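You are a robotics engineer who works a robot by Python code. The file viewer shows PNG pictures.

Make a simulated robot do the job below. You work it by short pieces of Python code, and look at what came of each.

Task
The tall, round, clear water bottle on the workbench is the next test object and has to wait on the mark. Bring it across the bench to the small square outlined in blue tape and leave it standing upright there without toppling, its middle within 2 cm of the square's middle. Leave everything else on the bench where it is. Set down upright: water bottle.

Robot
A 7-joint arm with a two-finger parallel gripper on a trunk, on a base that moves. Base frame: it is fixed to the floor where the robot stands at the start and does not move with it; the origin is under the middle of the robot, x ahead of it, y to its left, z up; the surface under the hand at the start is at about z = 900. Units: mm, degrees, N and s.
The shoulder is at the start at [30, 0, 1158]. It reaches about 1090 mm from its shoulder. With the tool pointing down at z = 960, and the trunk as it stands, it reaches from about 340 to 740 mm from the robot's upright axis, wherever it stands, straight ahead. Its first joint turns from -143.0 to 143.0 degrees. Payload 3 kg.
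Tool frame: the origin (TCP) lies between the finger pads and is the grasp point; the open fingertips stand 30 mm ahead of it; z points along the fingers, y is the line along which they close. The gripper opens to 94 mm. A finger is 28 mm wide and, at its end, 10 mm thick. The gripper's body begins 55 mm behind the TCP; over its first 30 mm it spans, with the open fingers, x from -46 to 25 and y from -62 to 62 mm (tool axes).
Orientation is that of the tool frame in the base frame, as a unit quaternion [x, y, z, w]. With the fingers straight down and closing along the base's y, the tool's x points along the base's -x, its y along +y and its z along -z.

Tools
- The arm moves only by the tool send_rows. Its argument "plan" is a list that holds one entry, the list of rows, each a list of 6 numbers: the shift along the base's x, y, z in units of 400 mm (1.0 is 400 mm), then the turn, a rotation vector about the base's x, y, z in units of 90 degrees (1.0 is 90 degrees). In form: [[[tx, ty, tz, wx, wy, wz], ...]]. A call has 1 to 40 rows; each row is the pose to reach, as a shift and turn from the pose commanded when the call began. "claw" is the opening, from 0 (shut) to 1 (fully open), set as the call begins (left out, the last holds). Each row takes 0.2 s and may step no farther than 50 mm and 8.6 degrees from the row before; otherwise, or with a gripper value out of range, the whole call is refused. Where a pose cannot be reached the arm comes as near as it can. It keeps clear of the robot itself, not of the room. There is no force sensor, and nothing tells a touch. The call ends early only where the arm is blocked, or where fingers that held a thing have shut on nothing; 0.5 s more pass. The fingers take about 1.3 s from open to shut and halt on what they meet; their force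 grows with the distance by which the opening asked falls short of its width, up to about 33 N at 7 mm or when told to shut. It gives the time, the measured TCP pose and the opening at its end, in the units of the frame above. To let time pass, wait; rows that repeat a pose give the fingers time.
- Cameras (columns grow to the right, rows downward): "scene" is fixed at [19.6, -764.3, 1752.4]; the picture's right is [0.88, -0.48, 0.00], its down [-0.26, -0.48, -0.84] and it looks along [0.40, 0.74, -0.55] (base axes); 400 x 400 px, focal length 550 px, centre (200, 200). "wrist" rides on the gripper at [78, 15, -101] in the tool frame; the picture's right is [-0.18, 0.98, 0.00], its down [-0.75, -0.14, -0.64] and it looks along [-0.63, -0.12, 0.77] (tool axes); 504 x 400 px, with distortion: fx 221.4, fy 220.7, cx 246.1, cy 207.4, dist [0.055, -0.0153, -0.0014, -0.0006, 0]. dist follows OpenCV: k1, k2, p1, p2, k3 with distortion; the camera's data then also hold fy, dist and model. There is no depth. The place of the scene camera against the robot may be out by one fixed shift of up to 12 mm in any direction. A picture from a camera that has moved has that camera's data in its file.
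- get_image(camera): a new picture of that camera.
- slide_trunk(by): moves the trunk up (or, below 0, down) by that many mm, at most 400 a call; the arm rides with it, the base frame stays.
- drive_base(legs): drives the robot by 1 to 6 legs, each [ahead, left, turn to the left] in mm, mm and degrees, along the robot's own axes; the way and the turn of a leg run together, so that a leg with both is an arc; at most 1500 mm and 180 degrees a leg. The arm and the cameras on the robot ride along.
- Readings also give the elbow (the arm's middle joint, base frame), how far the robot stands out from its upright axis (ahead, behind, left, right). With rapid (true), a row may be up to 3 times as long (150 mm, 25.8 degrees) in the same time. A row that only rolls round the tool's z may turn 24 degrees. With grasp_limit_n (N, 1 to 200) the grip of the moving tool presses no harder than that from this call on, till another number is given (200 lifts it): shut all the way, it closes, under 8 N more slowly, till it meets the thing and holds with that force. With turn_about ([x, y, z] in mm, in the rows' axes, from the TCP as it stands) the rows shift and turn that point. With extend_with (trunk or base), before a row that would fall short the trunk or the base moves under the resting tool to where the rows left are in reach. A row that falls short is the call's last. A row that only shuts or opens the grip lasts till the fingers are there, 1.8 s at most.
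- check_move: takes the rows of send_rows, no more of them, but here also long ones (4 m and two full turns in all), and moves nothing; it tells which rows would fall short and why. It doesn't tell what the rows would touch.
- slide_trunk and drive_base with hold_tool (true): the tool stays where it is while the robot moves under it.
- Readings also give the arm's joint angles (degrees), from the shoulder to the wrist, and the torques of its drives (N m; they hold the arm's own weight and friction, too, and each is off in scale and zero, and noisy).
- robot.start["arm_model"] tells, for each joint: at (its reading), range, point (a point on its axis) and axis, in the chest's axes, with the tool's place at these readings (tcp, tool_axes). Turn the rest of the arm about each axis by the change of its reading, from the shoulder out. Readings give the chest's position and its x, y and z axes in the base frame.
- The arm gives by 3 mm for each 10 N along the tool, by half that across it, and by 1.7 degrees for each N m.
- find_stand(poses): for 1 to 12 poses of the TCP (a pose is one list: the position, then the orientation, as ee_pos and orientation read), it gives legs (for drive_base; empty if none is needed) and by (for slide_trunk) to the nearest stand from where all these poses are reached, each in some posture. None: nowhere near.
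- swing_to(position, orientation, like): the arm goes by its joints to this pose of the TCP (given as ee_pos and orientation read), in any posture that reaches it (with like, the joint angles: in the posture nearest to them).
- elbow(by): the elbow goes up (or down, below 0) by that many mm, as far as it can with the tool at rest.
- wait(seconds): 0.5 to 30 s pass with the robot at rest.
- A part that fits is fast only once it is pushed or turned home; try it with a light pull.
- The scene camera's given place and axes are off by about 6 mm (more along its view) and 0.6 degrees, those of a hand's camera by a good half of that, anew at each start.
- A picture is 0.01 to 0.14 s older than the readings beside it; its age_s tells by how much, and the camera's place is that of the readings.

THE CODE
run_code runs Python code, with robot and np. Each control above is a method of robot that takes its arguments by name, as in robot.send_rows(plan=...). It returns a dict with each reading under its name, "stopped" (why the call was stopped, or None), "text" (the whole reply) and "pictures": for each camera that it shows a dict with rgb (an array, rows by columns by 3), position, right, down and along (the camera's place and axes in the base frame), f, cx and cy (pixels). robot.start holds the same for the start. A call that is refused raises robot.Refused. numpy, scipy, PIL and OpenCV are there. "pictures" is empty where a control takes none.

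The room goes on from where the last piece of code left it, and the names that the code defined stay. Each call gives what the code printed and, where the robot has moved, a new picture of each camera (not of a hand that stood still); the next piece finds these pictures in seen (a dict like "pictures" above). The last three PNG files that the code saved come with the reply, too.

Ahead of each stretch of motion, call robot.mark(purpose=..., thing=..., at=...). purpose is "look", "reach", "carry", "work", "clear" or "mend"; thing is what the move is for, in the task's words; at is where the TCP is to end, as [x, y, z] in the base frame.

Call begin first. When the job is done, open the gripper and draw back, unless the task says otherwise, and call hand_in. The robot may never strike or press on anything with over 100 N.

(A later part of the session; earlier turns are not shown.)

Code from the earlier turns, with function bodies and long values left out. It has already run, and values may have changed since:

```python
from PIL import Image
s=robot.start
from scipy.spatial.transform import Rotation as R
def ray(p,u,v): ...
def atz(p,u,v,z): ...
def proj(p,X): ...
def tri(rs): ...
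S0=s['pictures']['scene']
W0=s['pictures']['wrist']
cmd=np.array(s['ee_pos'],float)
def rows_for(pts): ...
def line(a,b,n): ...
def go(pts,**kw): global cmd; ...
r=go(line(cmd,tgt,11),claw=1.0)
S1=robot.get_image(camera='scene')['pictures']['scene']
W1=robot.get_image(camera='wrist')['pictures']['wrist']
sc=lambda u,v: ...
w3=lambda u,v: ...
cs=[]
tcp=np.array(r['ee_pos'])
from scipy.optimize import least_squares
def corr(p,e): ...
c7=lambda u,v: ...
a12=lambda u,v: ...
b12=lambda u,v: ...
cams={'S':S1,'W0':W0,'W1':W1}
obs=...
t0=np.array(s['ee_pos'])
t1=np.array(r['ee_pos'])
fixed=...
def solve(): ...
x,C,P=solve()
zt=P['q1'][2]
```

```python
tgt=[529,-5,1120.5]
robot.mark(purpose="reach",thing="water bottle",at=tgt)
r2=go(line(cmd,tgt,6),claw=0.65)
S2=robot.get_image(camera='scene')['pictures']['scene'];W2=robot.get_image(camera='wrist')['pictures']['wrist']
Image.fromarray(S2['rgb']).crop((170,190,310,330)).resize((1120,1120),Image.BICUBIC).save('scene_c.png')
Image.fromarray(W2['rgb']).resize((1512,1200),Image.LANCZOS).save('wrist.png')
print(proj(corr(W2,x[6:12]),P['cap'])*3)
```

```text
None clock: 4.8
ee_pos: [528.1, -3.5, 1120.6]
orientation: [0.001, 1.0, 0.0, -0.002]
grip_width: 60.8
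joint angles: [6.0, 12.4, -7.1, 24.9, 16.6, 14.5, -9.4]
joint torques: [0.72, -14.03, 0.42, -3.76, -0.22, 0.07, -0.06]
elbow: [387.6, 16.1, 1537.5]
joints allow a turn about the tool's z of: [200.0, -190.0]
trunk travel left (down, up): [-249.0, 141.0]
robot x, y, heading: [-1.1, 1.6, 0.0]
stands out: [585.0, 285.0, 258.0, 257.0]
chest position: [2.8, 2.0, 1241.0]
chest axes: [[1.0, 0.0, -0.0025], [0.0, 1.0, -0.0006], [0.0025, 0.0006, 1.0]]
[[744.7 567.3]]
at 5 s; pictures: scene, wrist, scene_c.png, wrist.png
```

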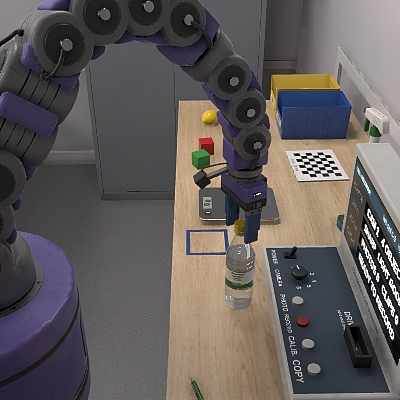

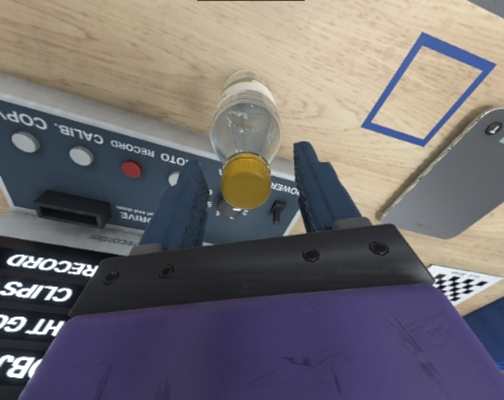

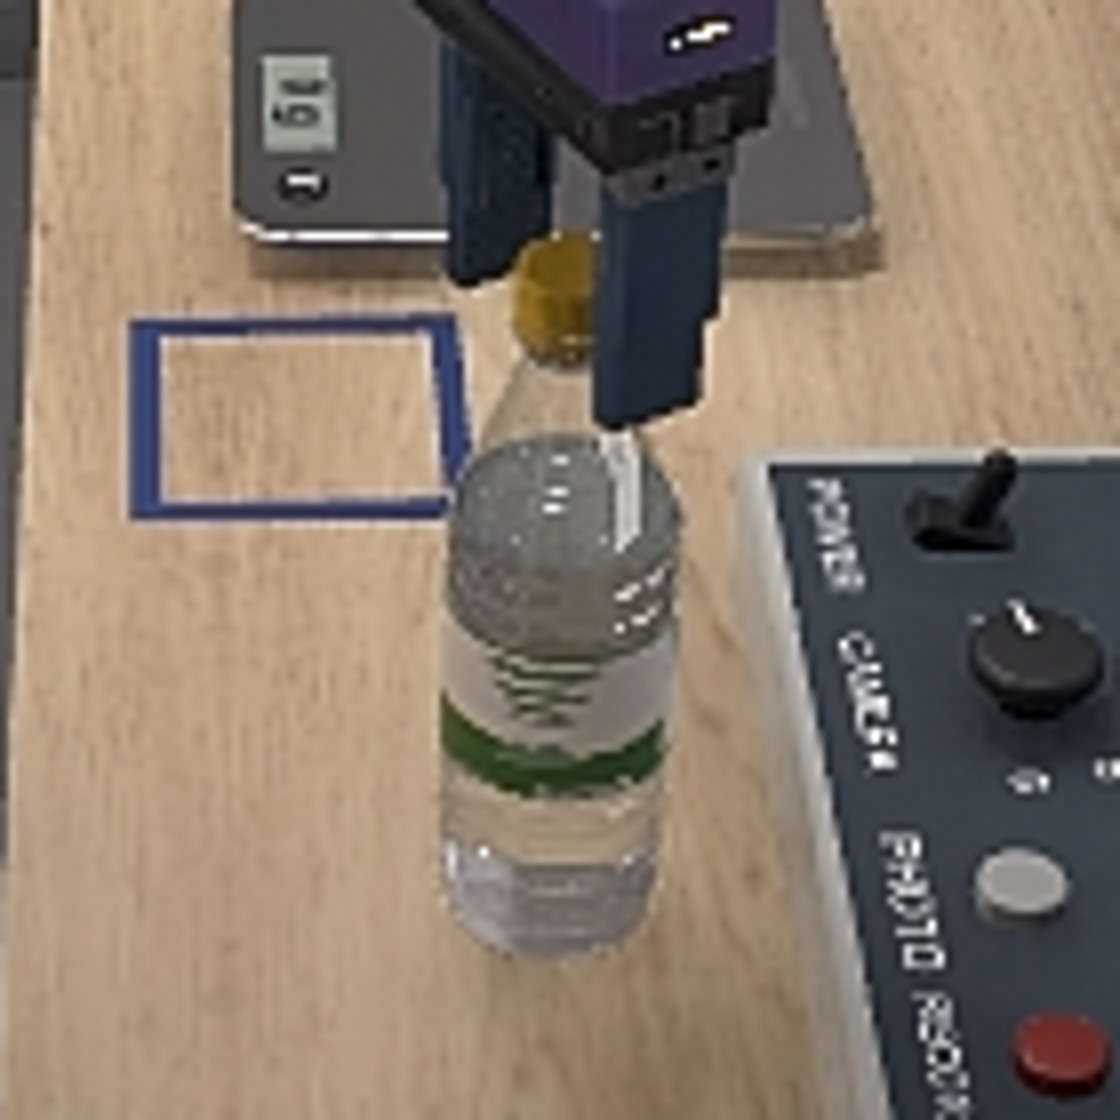

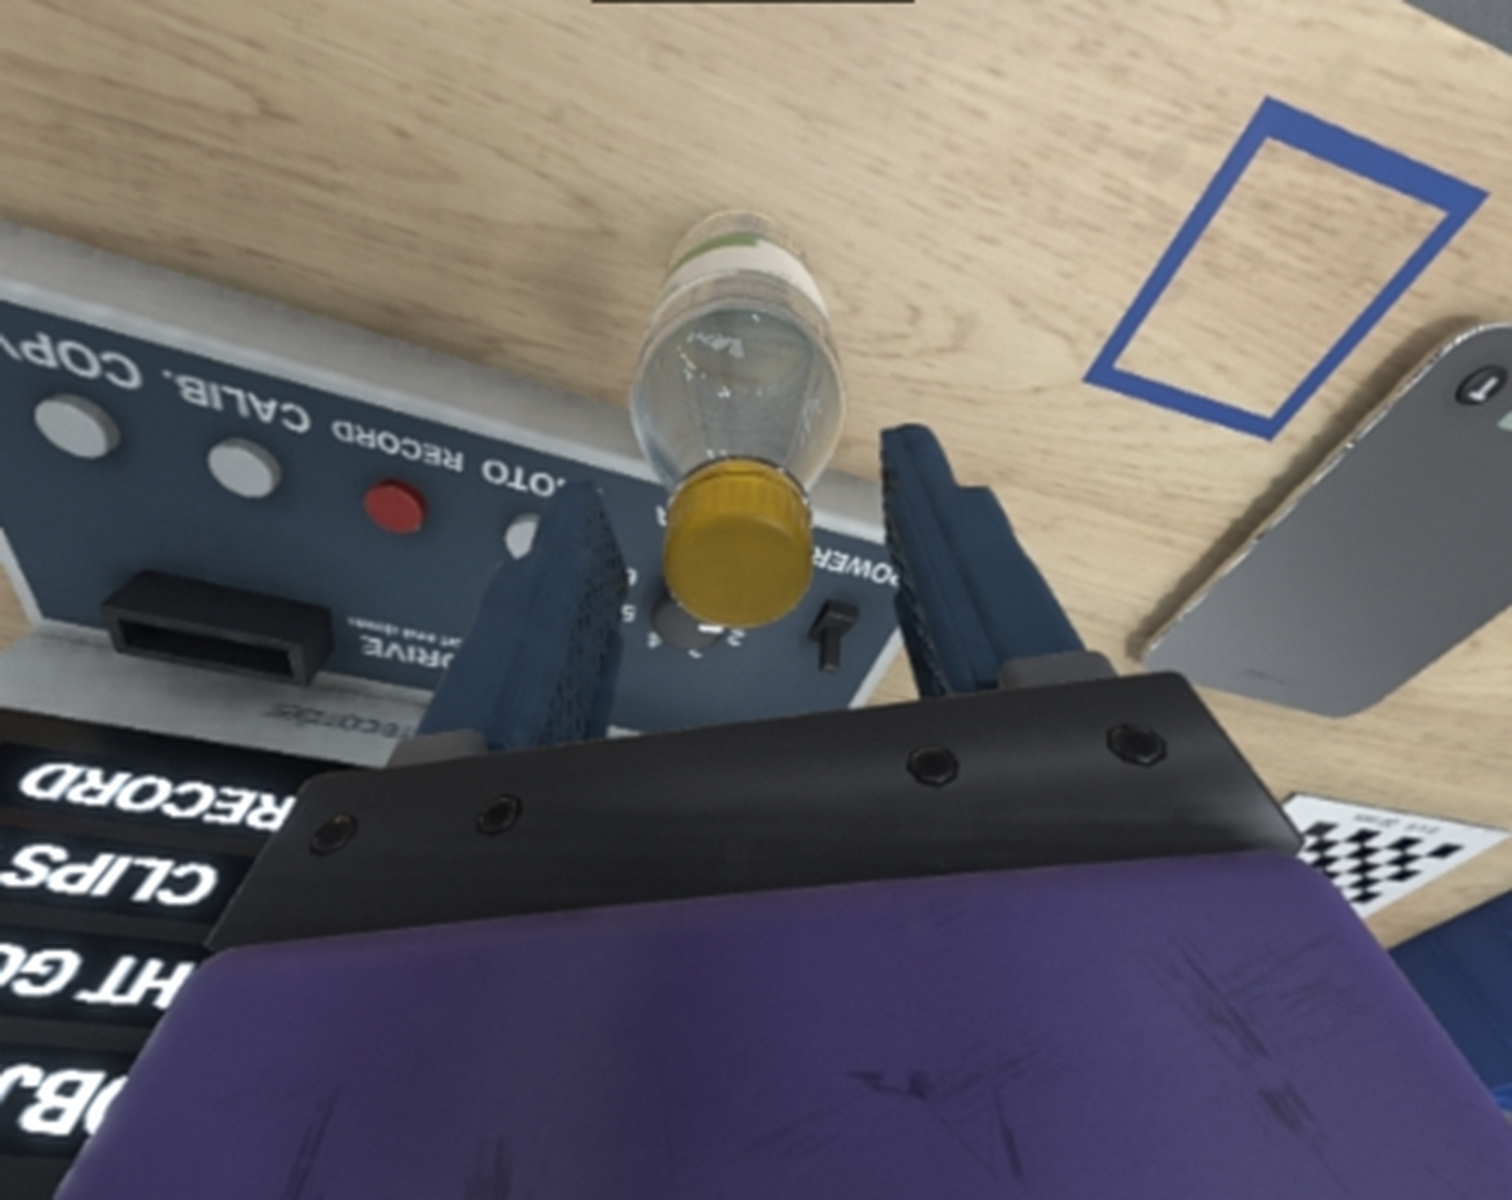

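```python
print(atz(corr(W2,x[6:12]),*w3(738,567),P['cap'][2]))
tgt=[529,-7,1120.5]
robot.mark(purpose="reach",thing="water bottle",at=tgt)
r3=go([tgt]*4,claw=0.0)
S3=robot.get_image(camera='scene')['pictures']['scene'];W3=robot.get_image(camera='wrist')['pictures']['wrist']
Image.fromarray(S3['rgb']).crop((170,190,310,330)).resize((1120,1120),Image.BICUBIC).save('scene_c.png')
Image.fromarray(W3['rgb']).resize((1512,1200),Image.LANCZOS).save('wrist.png')
```

```text
[ 527.8   -5.6 1113.9]
None clock: 5.7
ee_pos: [527.5, -4.8, 1122.3]
orientation: [0.001, 1.0, 0.0, -0.002]
grip_width: 30.4
joint angles: [6.1, 12.4, -7.1, 25.0, 16.4, 14.5, -9.6]
joint torques: [1.12, -11.6, 0.31, -0.21, -0.47, 0.91, -0.04]
elbow: [387.2, 17.2, 1538.0]
joints allow a turn about the tool's z of: [200.0, -190.0]
trunk travel left (down, up): [-249.0, 141.0]
robot x, y, heading: [-1.1, 1.6, 0.0]
stands out: [585.0, 286.0, 258.0, 257.0]
chest position: [2.7, 2.0, 1241.0]
chest axes: [[1.0, 0.0, -0.0024], [0.0, 1.0, -0.0007], [0.0024, 0.0007, 1.0]]
at 6 s; pictures: scene, wrist, scene_c.png, wrist.png
```

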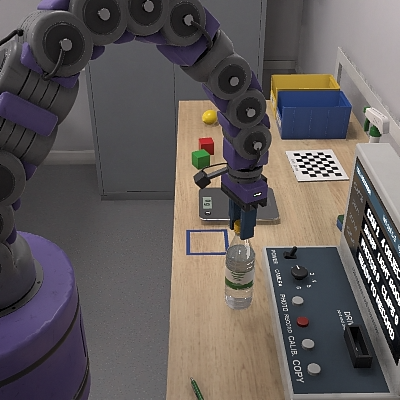

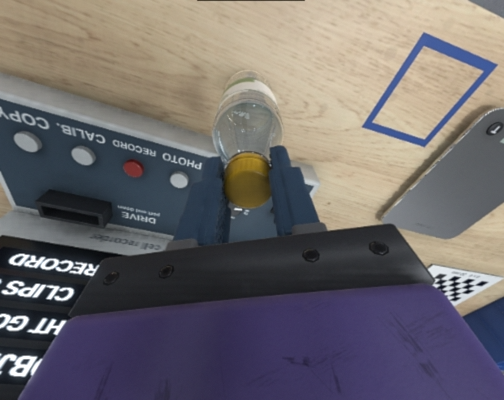

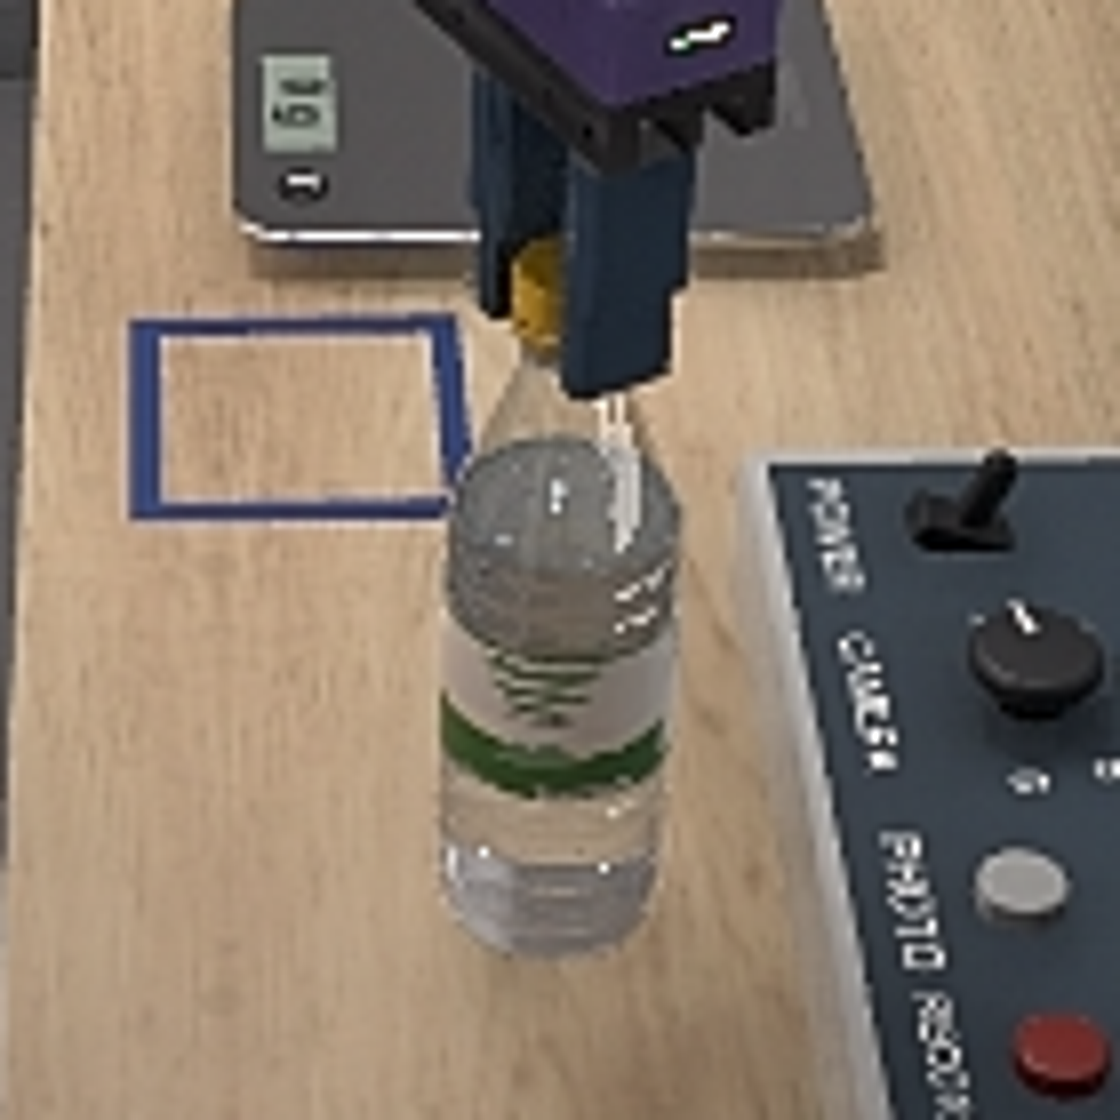

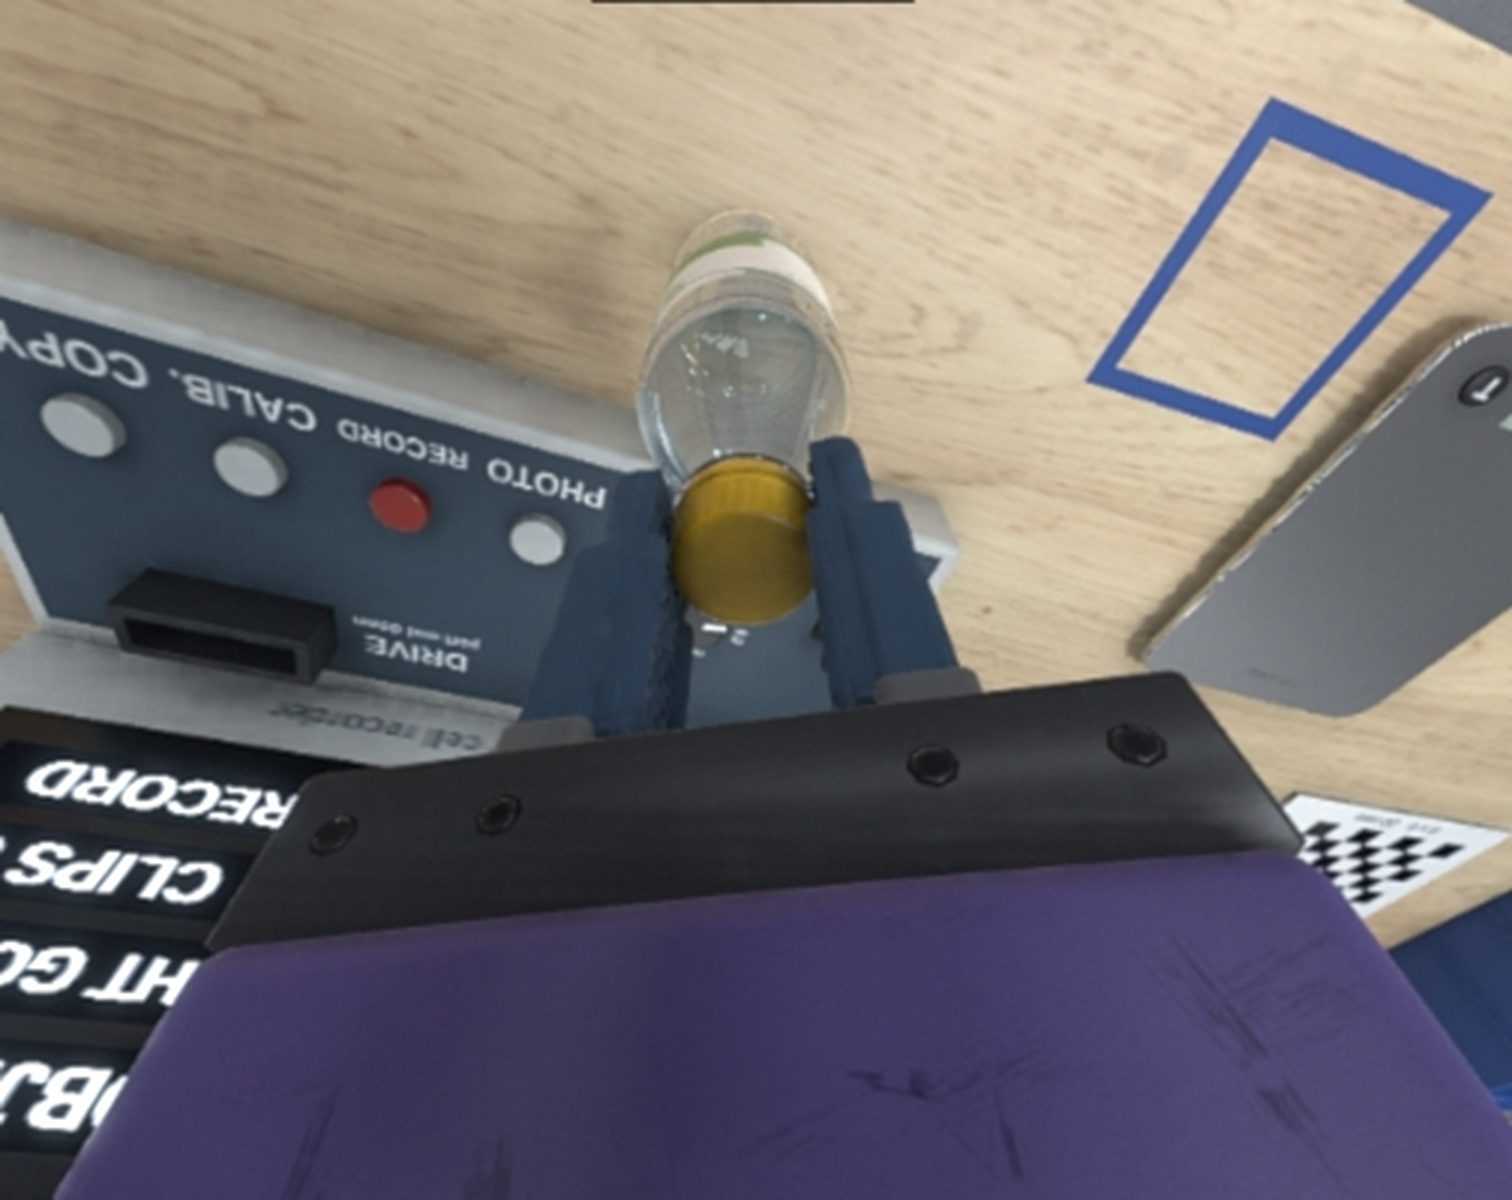

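```python
place=np.array([578.5,226.0,1120.5])
robot.mark(purpose="carry",thing="water bottle",at=place.tolist())
r4=go(line(cmd,cmd+[0,0,36],4))
S4=robot.get_image(camera='scene')['pictures']['scene'];W4=robot.get_image(camera='wrist')['pictures']['wrist']
Image.fromarray(S4['rgb']).crop((170,190,310,330)).resize((1120,1120),Image.BICUBIC).save('scene_c.png')
Image.fromarray(W4['rgb']).resize((1512,1200),Image.LANCZOS).save('wrist.png')
```

```text
None clock: 7.0
ee_pos: [528.0, -5.6, 1157.3]
orientation: [0.001, 1.0, -0.001, -0.004]
grip_width: 30.4
joint angles: [6.6, 11.2, -7.3, 24.4, 16.0, 16.5, -9.0]
joint torques: [0.77, -19.52, 0.57, -5.86, -0.23, -0.26, 0.05]
elbow: [375.1, 17.4, 1562.6]
joints allow a turn about the tool's z of: [190.0, -190.0]
trunk travel left (down, up): [-249.0, 141.0]
robot x, y, heading: [-1.1, 1.6, 0.0]
stands out: [586.0, 285.0, 258.0, 257.0]
chest position: [3.9, -0.3, 1241.3]
chest axes: [[1.0, 0.0, -0.0028], [0.0, 1.0, -0.0006], [0.0028, 0.0006, 1.0]]
at 7 s; pictures: scene, wrist, scene_c.png, wrist.png
```

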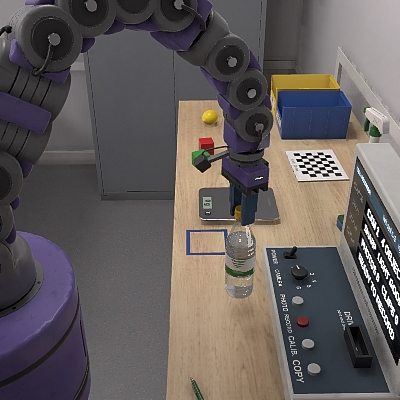

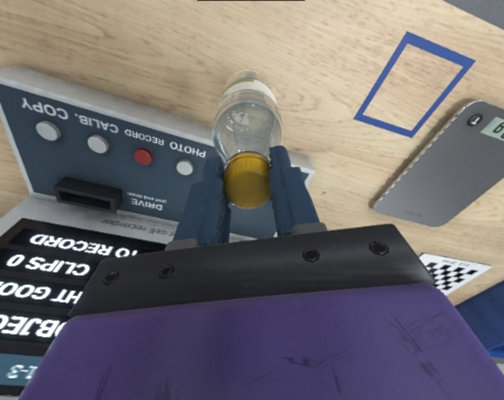

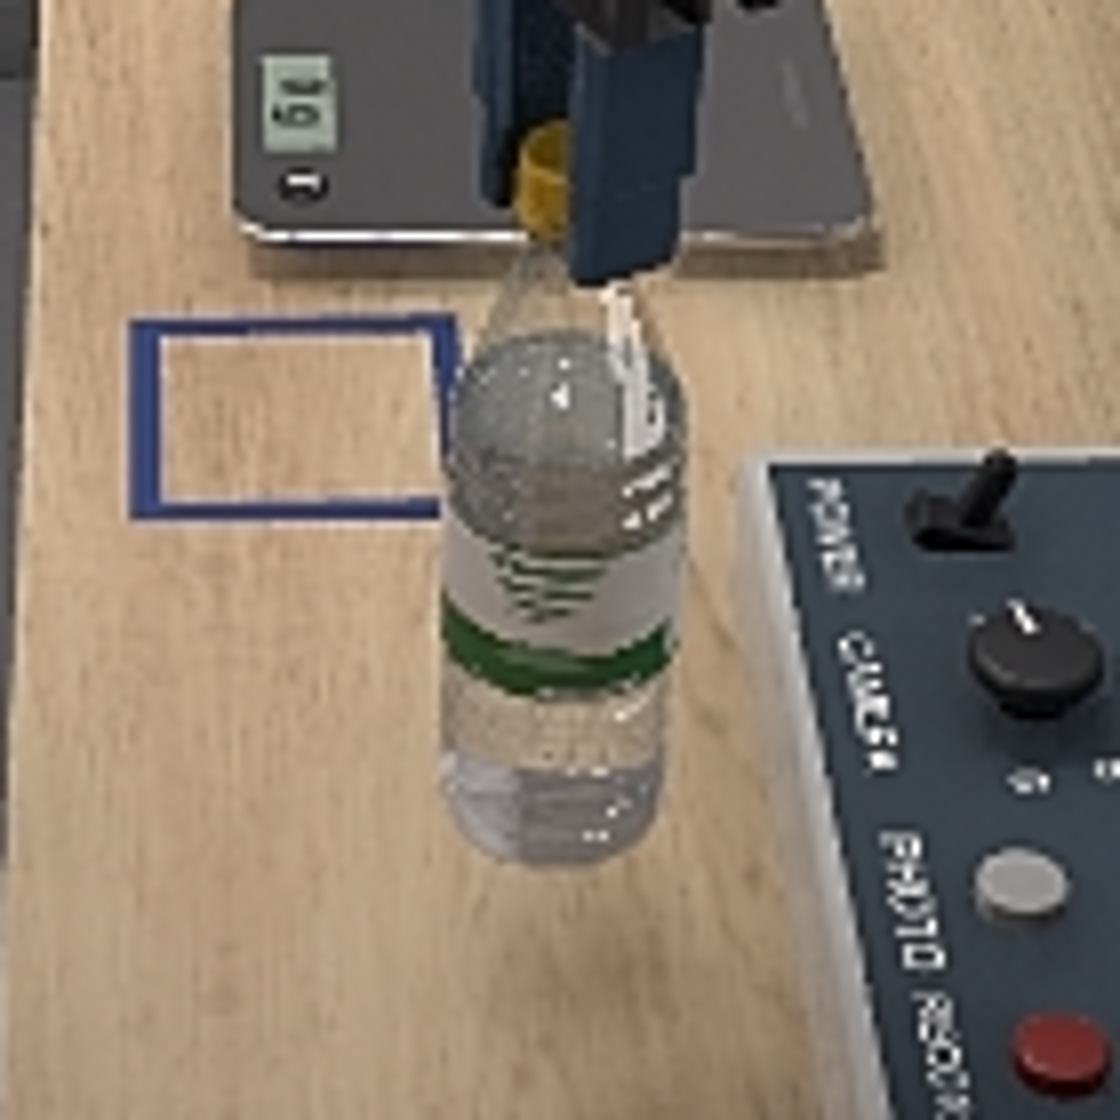

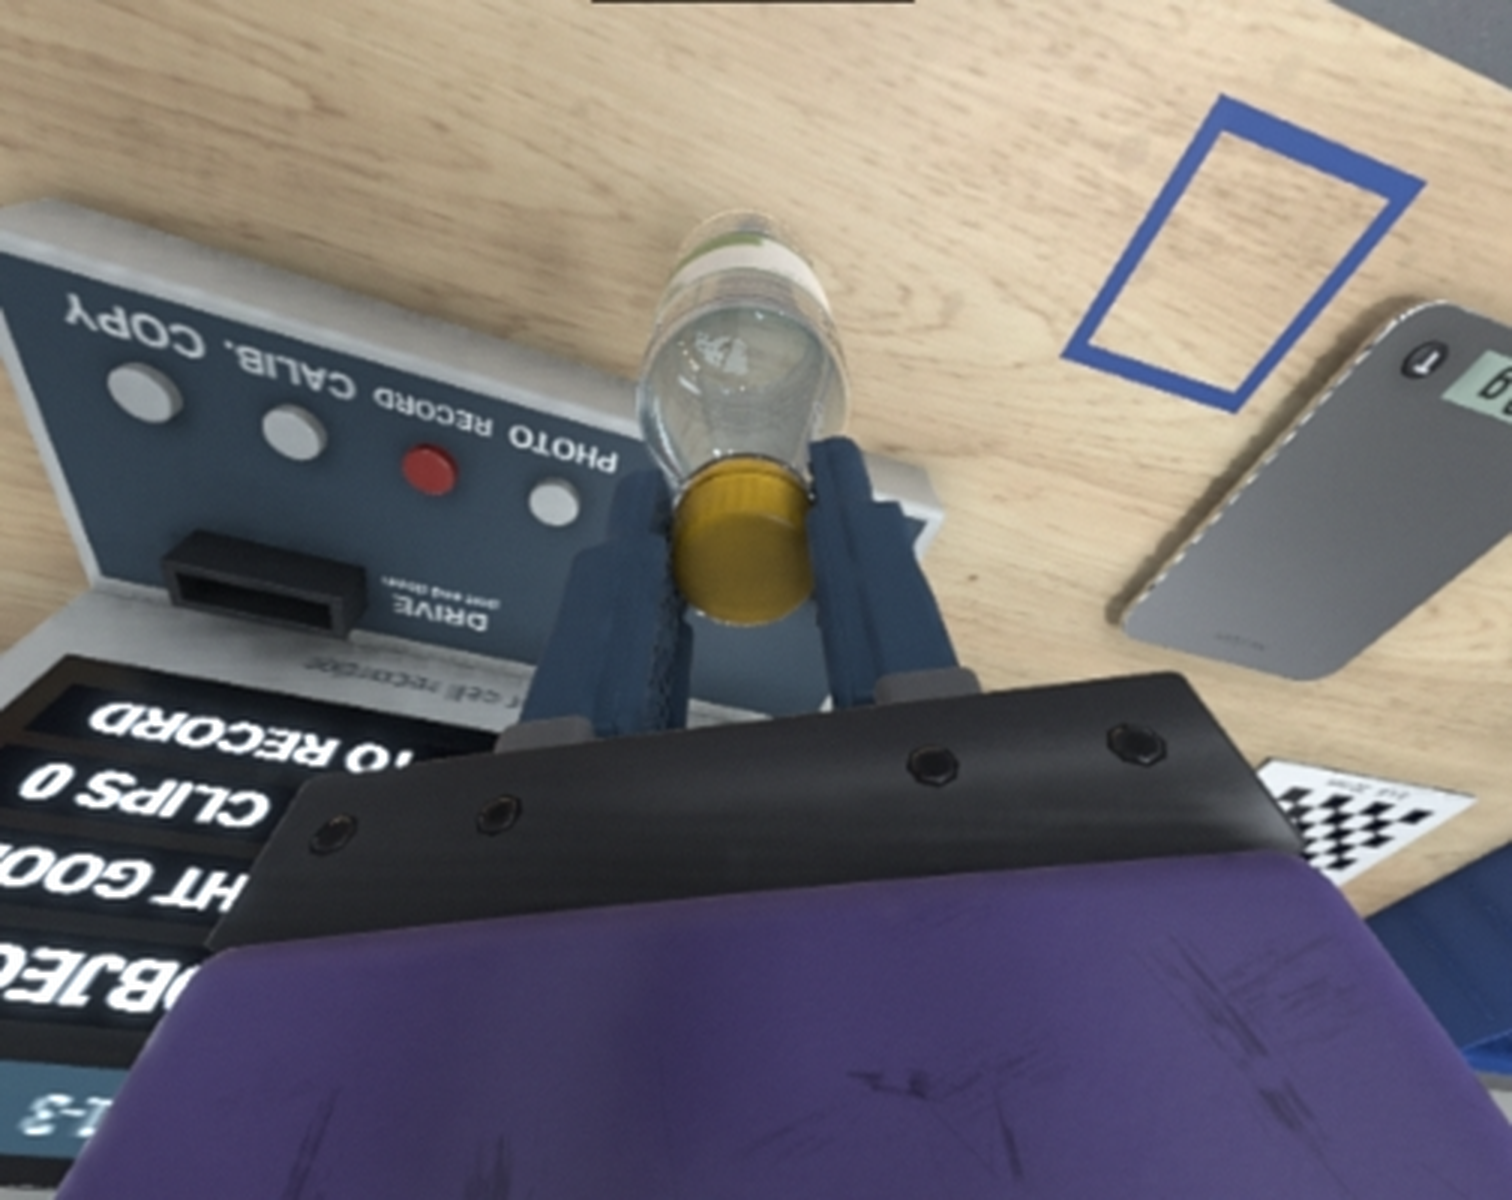

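```python
robot.mark(purpose="carry",thing="water bottle",at=place.tolist())
n=14
pts=line(cmd,[place[0],place[1],cmd[2]],n)
for i,p in enumerate(pts):
    k=np.clip((i+1-9)/(n-9),0,1); p[2]=cmd[2]-(cmd[2]-1133)*(1-np.cos(np.pi*k))/2
r5=go(pts)
S5=robot.get_image(camera='scene')['pictures']['scene'];W5=robot.get_image(camera='wrist')['pictures']['wrist']
Image.fromarray(S5['rgb']).crop((140,130,280,270)).resize((1120,1120),Image.BICUBIC).save('scene_c.png')
Image.fromarray(W5['rgb']).resize((1512,1200),Image.LANCZOS).save('wrist.png')
print(proj(corr(W5,x[6:12]),[P['q%d'%i] for i in (1,2,3,4)])*3)
```

```text
None clock: 10.0
ee_pos: [576.4, 227.3, 1133.8]
orientation: [-0.001, 1.0, 0.001, -0.001]
grip_width: 30.4
joint angles: [-3.9, 16.2, -15.8, 16.4, 23.2, 21.0, 17.6]
joint torques: [0.38, -21.34, 3.52, -8.28, -0.18, -0.26, 0.07]
elbow: [397.2, 167.0, 1504.2]
joints allow a turn about the tool's z of: [150.0, -190.0]
trunk travel left (down, up): [-249.0, 141.0]
robot x, y, heading: [-1.1, 1.6, 0.0]
stands out: [641.0, 286.0, 285.0, 257.0]
chest position: [3.3, 2.3, 1240.8]
chest axes: [[1.0, 0.0, -0.0031], [0.0, 1.0, -0.0022], [0.0031, 0.0022, 1.0]]
[[899.8 182.3]
 [807.1 423.1]
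 [600.6 359. ]
 [644.   79.6]]
at 10 s; pictures: scene, wrist, scene_c.png, wrist.png
```

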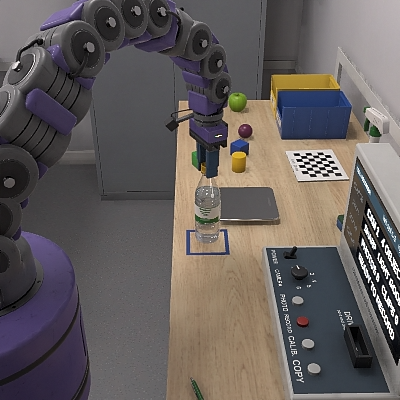

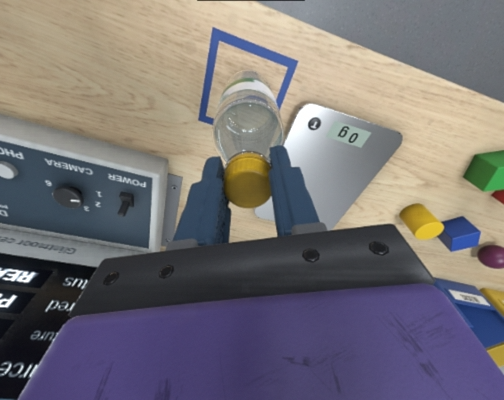

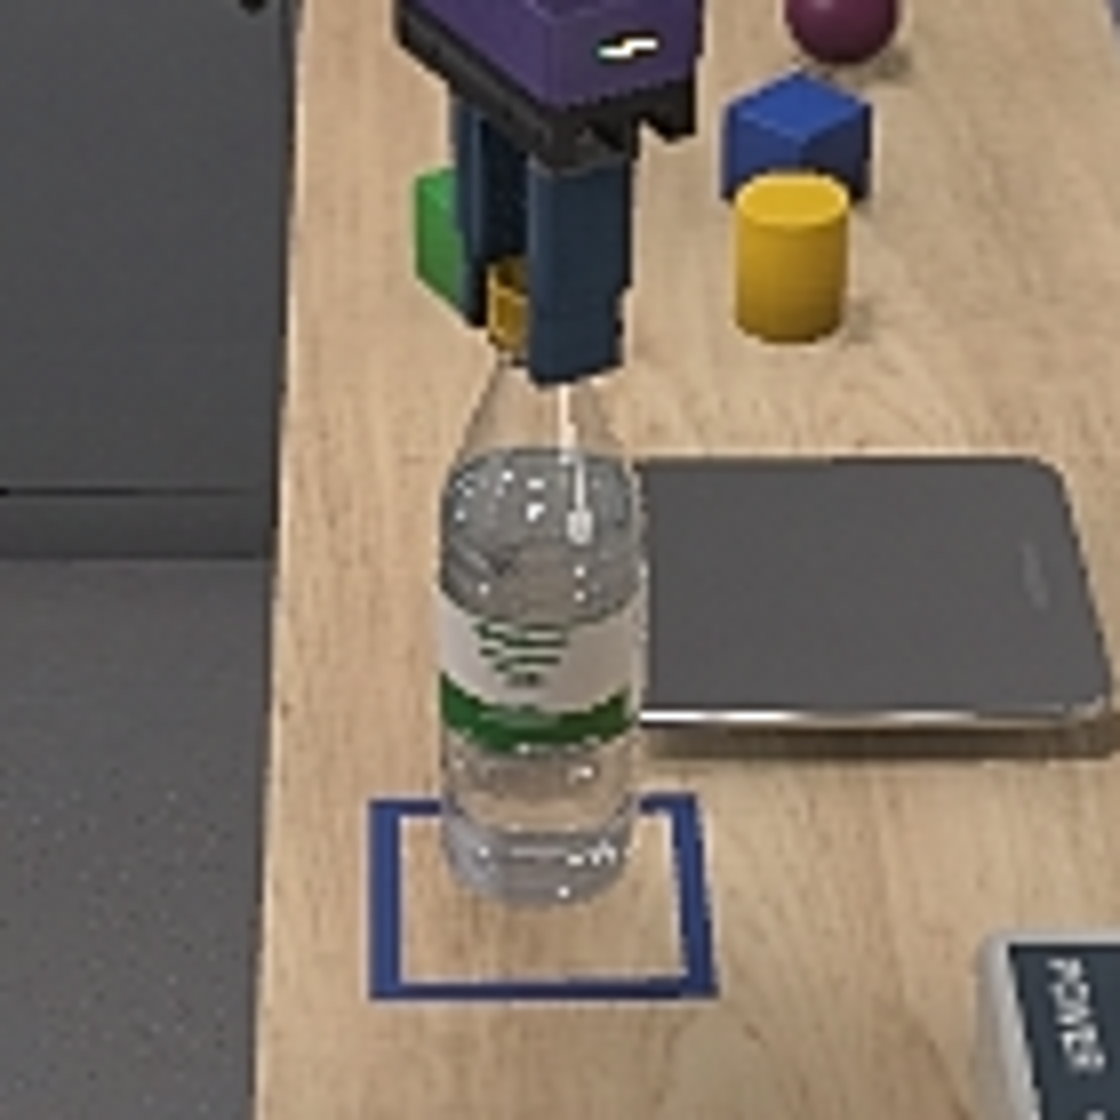

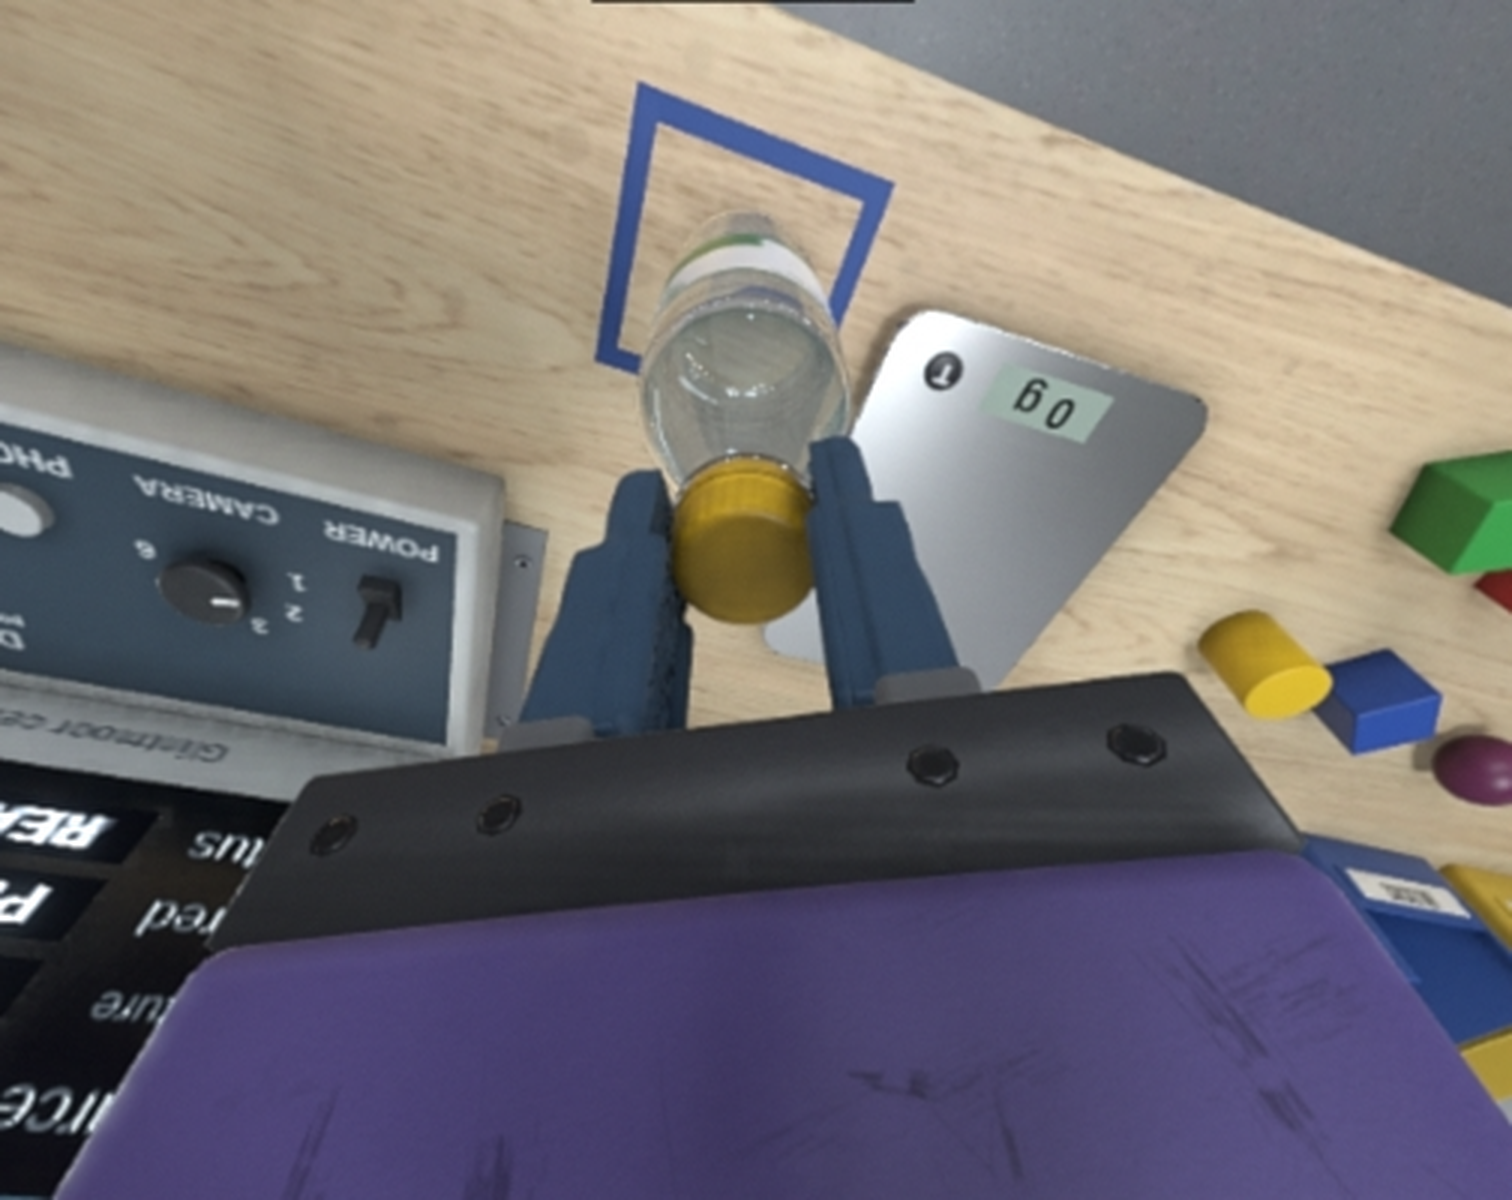

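```python
Wc=corr(W5,x[6:12])
q=[atz(Wc,*w3(*p),zt) for p in [(895,183),(595,360),(639,82)]]
print(np.array(q),(q[0]+q[1])/2)
f=atz(C['S'],140+538/8,130+908/8,zt+12);d=f[:2]-C['S']['position'][:2];d/=np.linalg.norm(d)
print(f,f[:2]+24*d)
f=atz(C['S'],*sc(550,868),zt+35.5);d=f[:2]-C['S']['position'][:2];d/=np.linalg.norm(d)
print(f,f[:2]+24*d)
print((proj(C['S'],np.array(r5['ee_pos'])+[0,-24.2,-30])-[140,130])*8,(proj(C['S'],np.array(r3['ee_pos'])+[0,-24.2,-30])-[170,190])*8)
```

```text
[[553.7 299.8 894.7]
 [600.6 151.3 894.7]
 [503.3 202.  894.7]] [577.2 225.6 894.7]
[565.7 207.4 906.7] [577.4 228.3]
[514.6 -26.4 930.2] [528.   -6.5]
[[580.6 374.6]] [[621.8 383.1]]
at 10 s; pictures: none, as the robot has not moved
```

```python
place=np.array([578.8,225.0,1119.5])
robot.mark(purpose="carry",thing="water bottle",at=place.tolist())
r6=go(line(cmd,place,4))
S6=robot.get_image(camera='scene')['pictures']['scene'];W6=robot.get_image(camera='wrist')['pictures']['wrist']
Image.fromarray(S6['rgb']).crop((140,130,280,270)).resize((1120,1120),Image.BICUBIC).save('scene_c.png')
Image.fromarray(W6['rgb']).resize((1512,1200),Image.LANCZOS).save('wrist.png')
```

```text
None clock: 11.2
ee_pos: [577.9, 227.4, 1122.5]
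orientation: [-0.001, 1.0, 0.002, -0.002]
grip_width: 30.4
joint angles: [-3.8, 16.6, -15.9, 16.5, 23.0, 20.6, 17.6]
joint torques: [1.52, -17.49, 3.16, -5.0, -0.42, -0.68, -0.06]
elbow: [403.5, 166.2, 1496.4]
joints allow a turn about the tool's z of: [150.0, -190.0]
trunk travel left (down, up): [-249.0, 141.0]
robot x, y, heading: [-1.1, 1.6, 0.0]
stands out: [642.0, 286.0, 284.0, 257.0]
chest position: [2.9, 2.2, 1240.9]
chest axes: [[1.0, 0.0, -0.0028], [0.0, 1.0, -0.0021], [0.0028, 0.0021, 1.0]]
at 11 s; pictures: scene, wrist, scene_c.png, wrist.png
```

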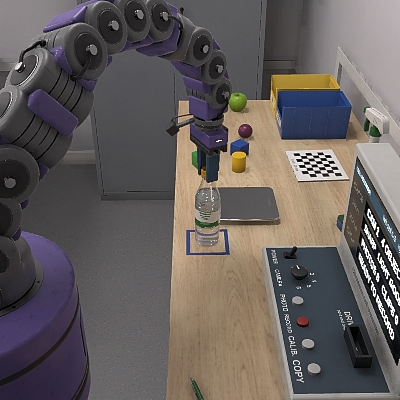

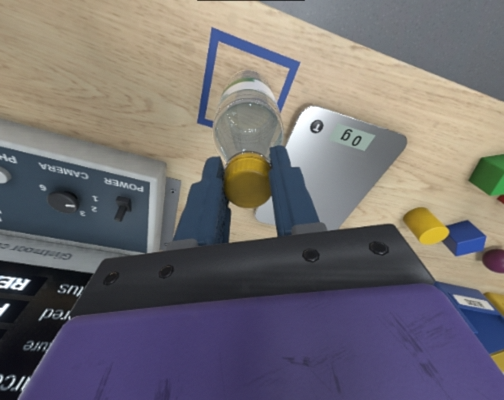

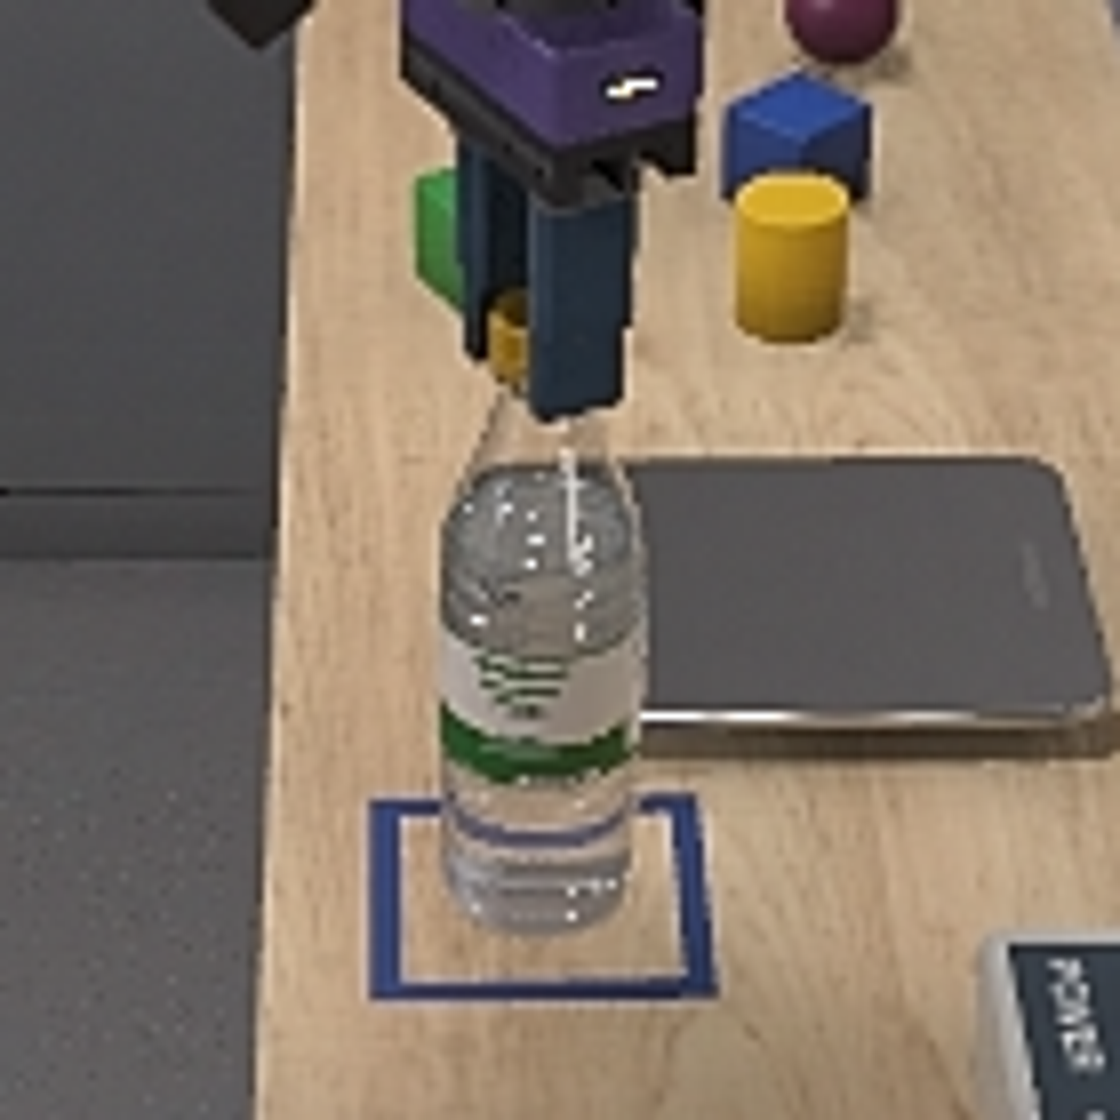

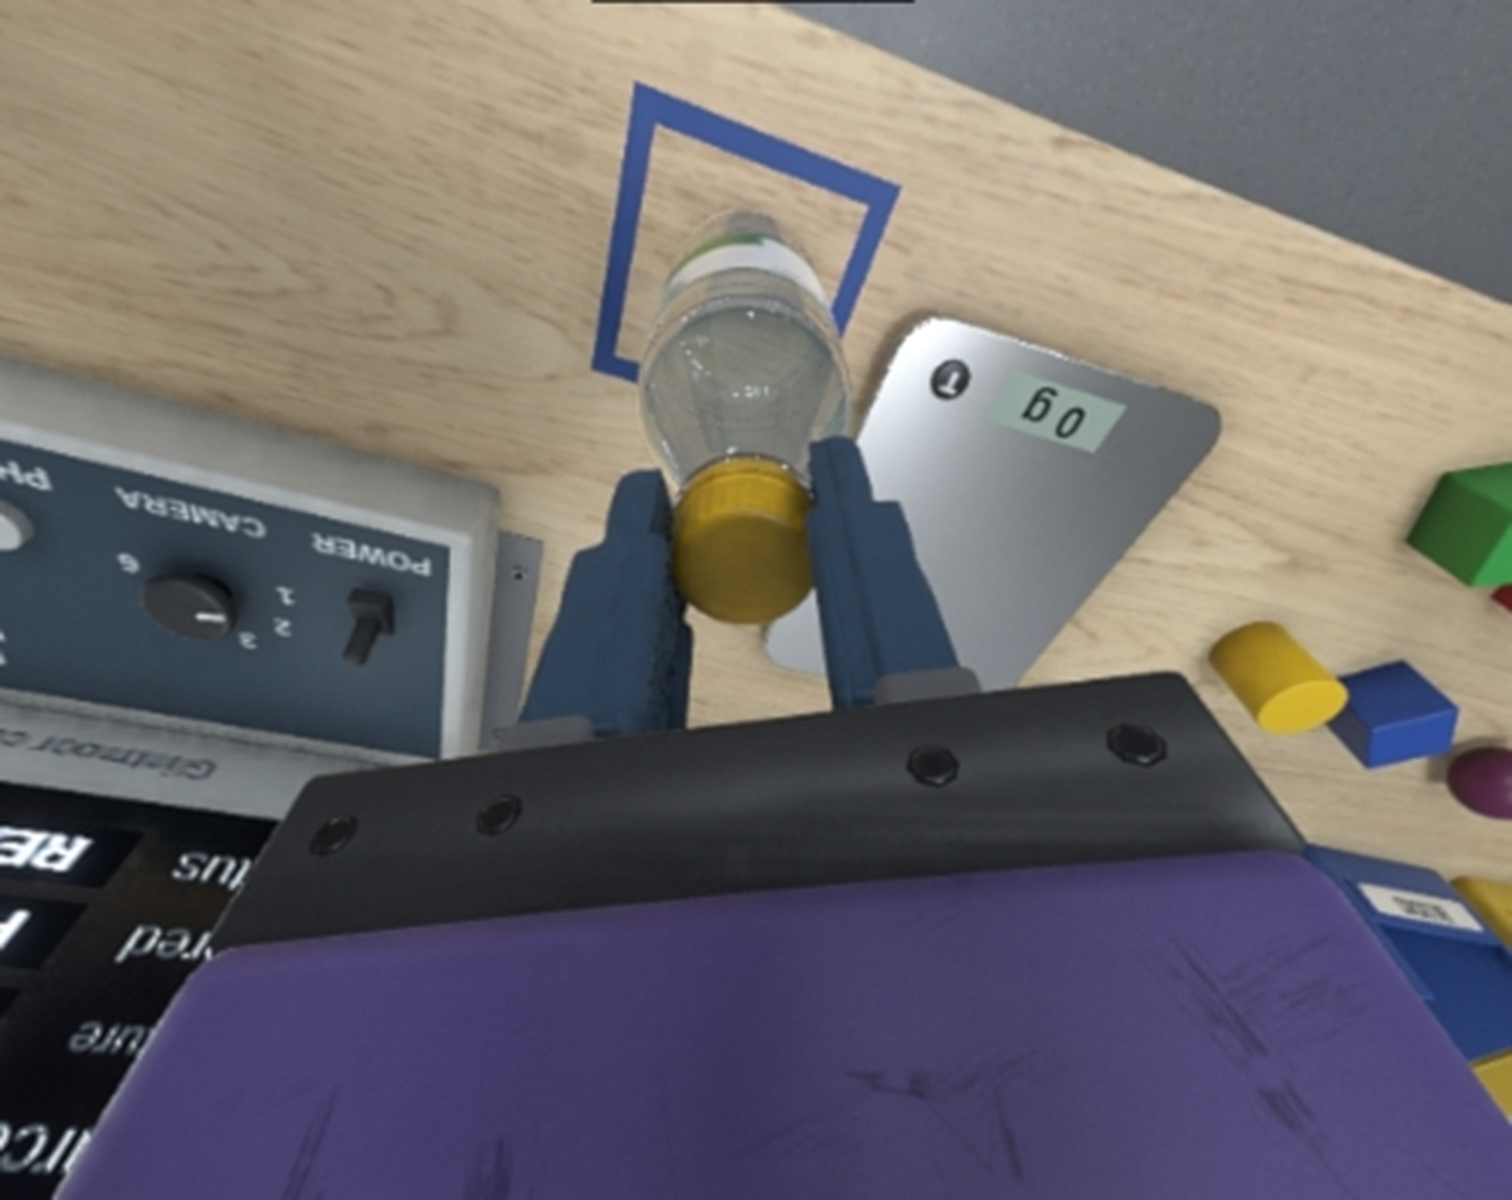

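```python
end=cmd+[-60,0,110]
n=8;pts=[cmd.copy() for _ in range(4)]
for i in range(1,n+1):
    t=i/n;k=np.clip((t-0.4)/0.6,0,1)
    pts.append(cmd+[-60*(1-np.cos(np.pi*k))/2,0,110*(1-np.cos(np.pi*t))/2])
chk=robot.check_move(plan=[rows_for(pts)])['text'];print(chk)
if 'every row is in reach' in chk:
    robot.mark(purpose="clear",thing="water bottle",at=end.tolist())
    r7=go(pts,claw=1.0)
S7=robot.get_image(camera='scene')['pictures']['scene'];W7=robot.get_image(camera='wrist')['pictures']['wrist']
Image.fromarray(S7['rgb']).crop((140,130,280,270)).resize((1120,1120),Image.BICUBIC).save('scene_c.png')
Image.fromarray(W7['rgb']).resize((1512,1200),Image.LANCZOS).save('wrist.png')
```

```text
every row is in reach
None clock: 14.8
ee_pos: [516.8, 227.0, 1230.5]
orientation: [0.001, 1.0, -0.001, -0.002]
grip_width: 93.8
joint angles: [-6.5, 10.7, -16.4, 19.0, 29.3, 23.3, 14.5]
joint torques: [1.18, -13.69, 3.01, -3.32, -0.35, -0.13, 0.05]
elbow: [322.2, 175.3, 1578.1]
joints allow a turn about the tool's z of: [160.0, -200.0]
trunk travel left (down, up): [-249.0, 141.0]
robot x, y, heading: [-1.2, 1.6, 0.0]
stands out: [579.0, 286.0, 289.0, 257.0]
chest position: [2.7, 2.7, 1241.7]
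chest axes: [[1.0, 0.0, -0.0021], [0.0, 1.0, -0.0021], [0.0021, 0.0021, 1.0]]
at 15 s; pictures: scene, wrist, scene_c.png, wrist.png
```

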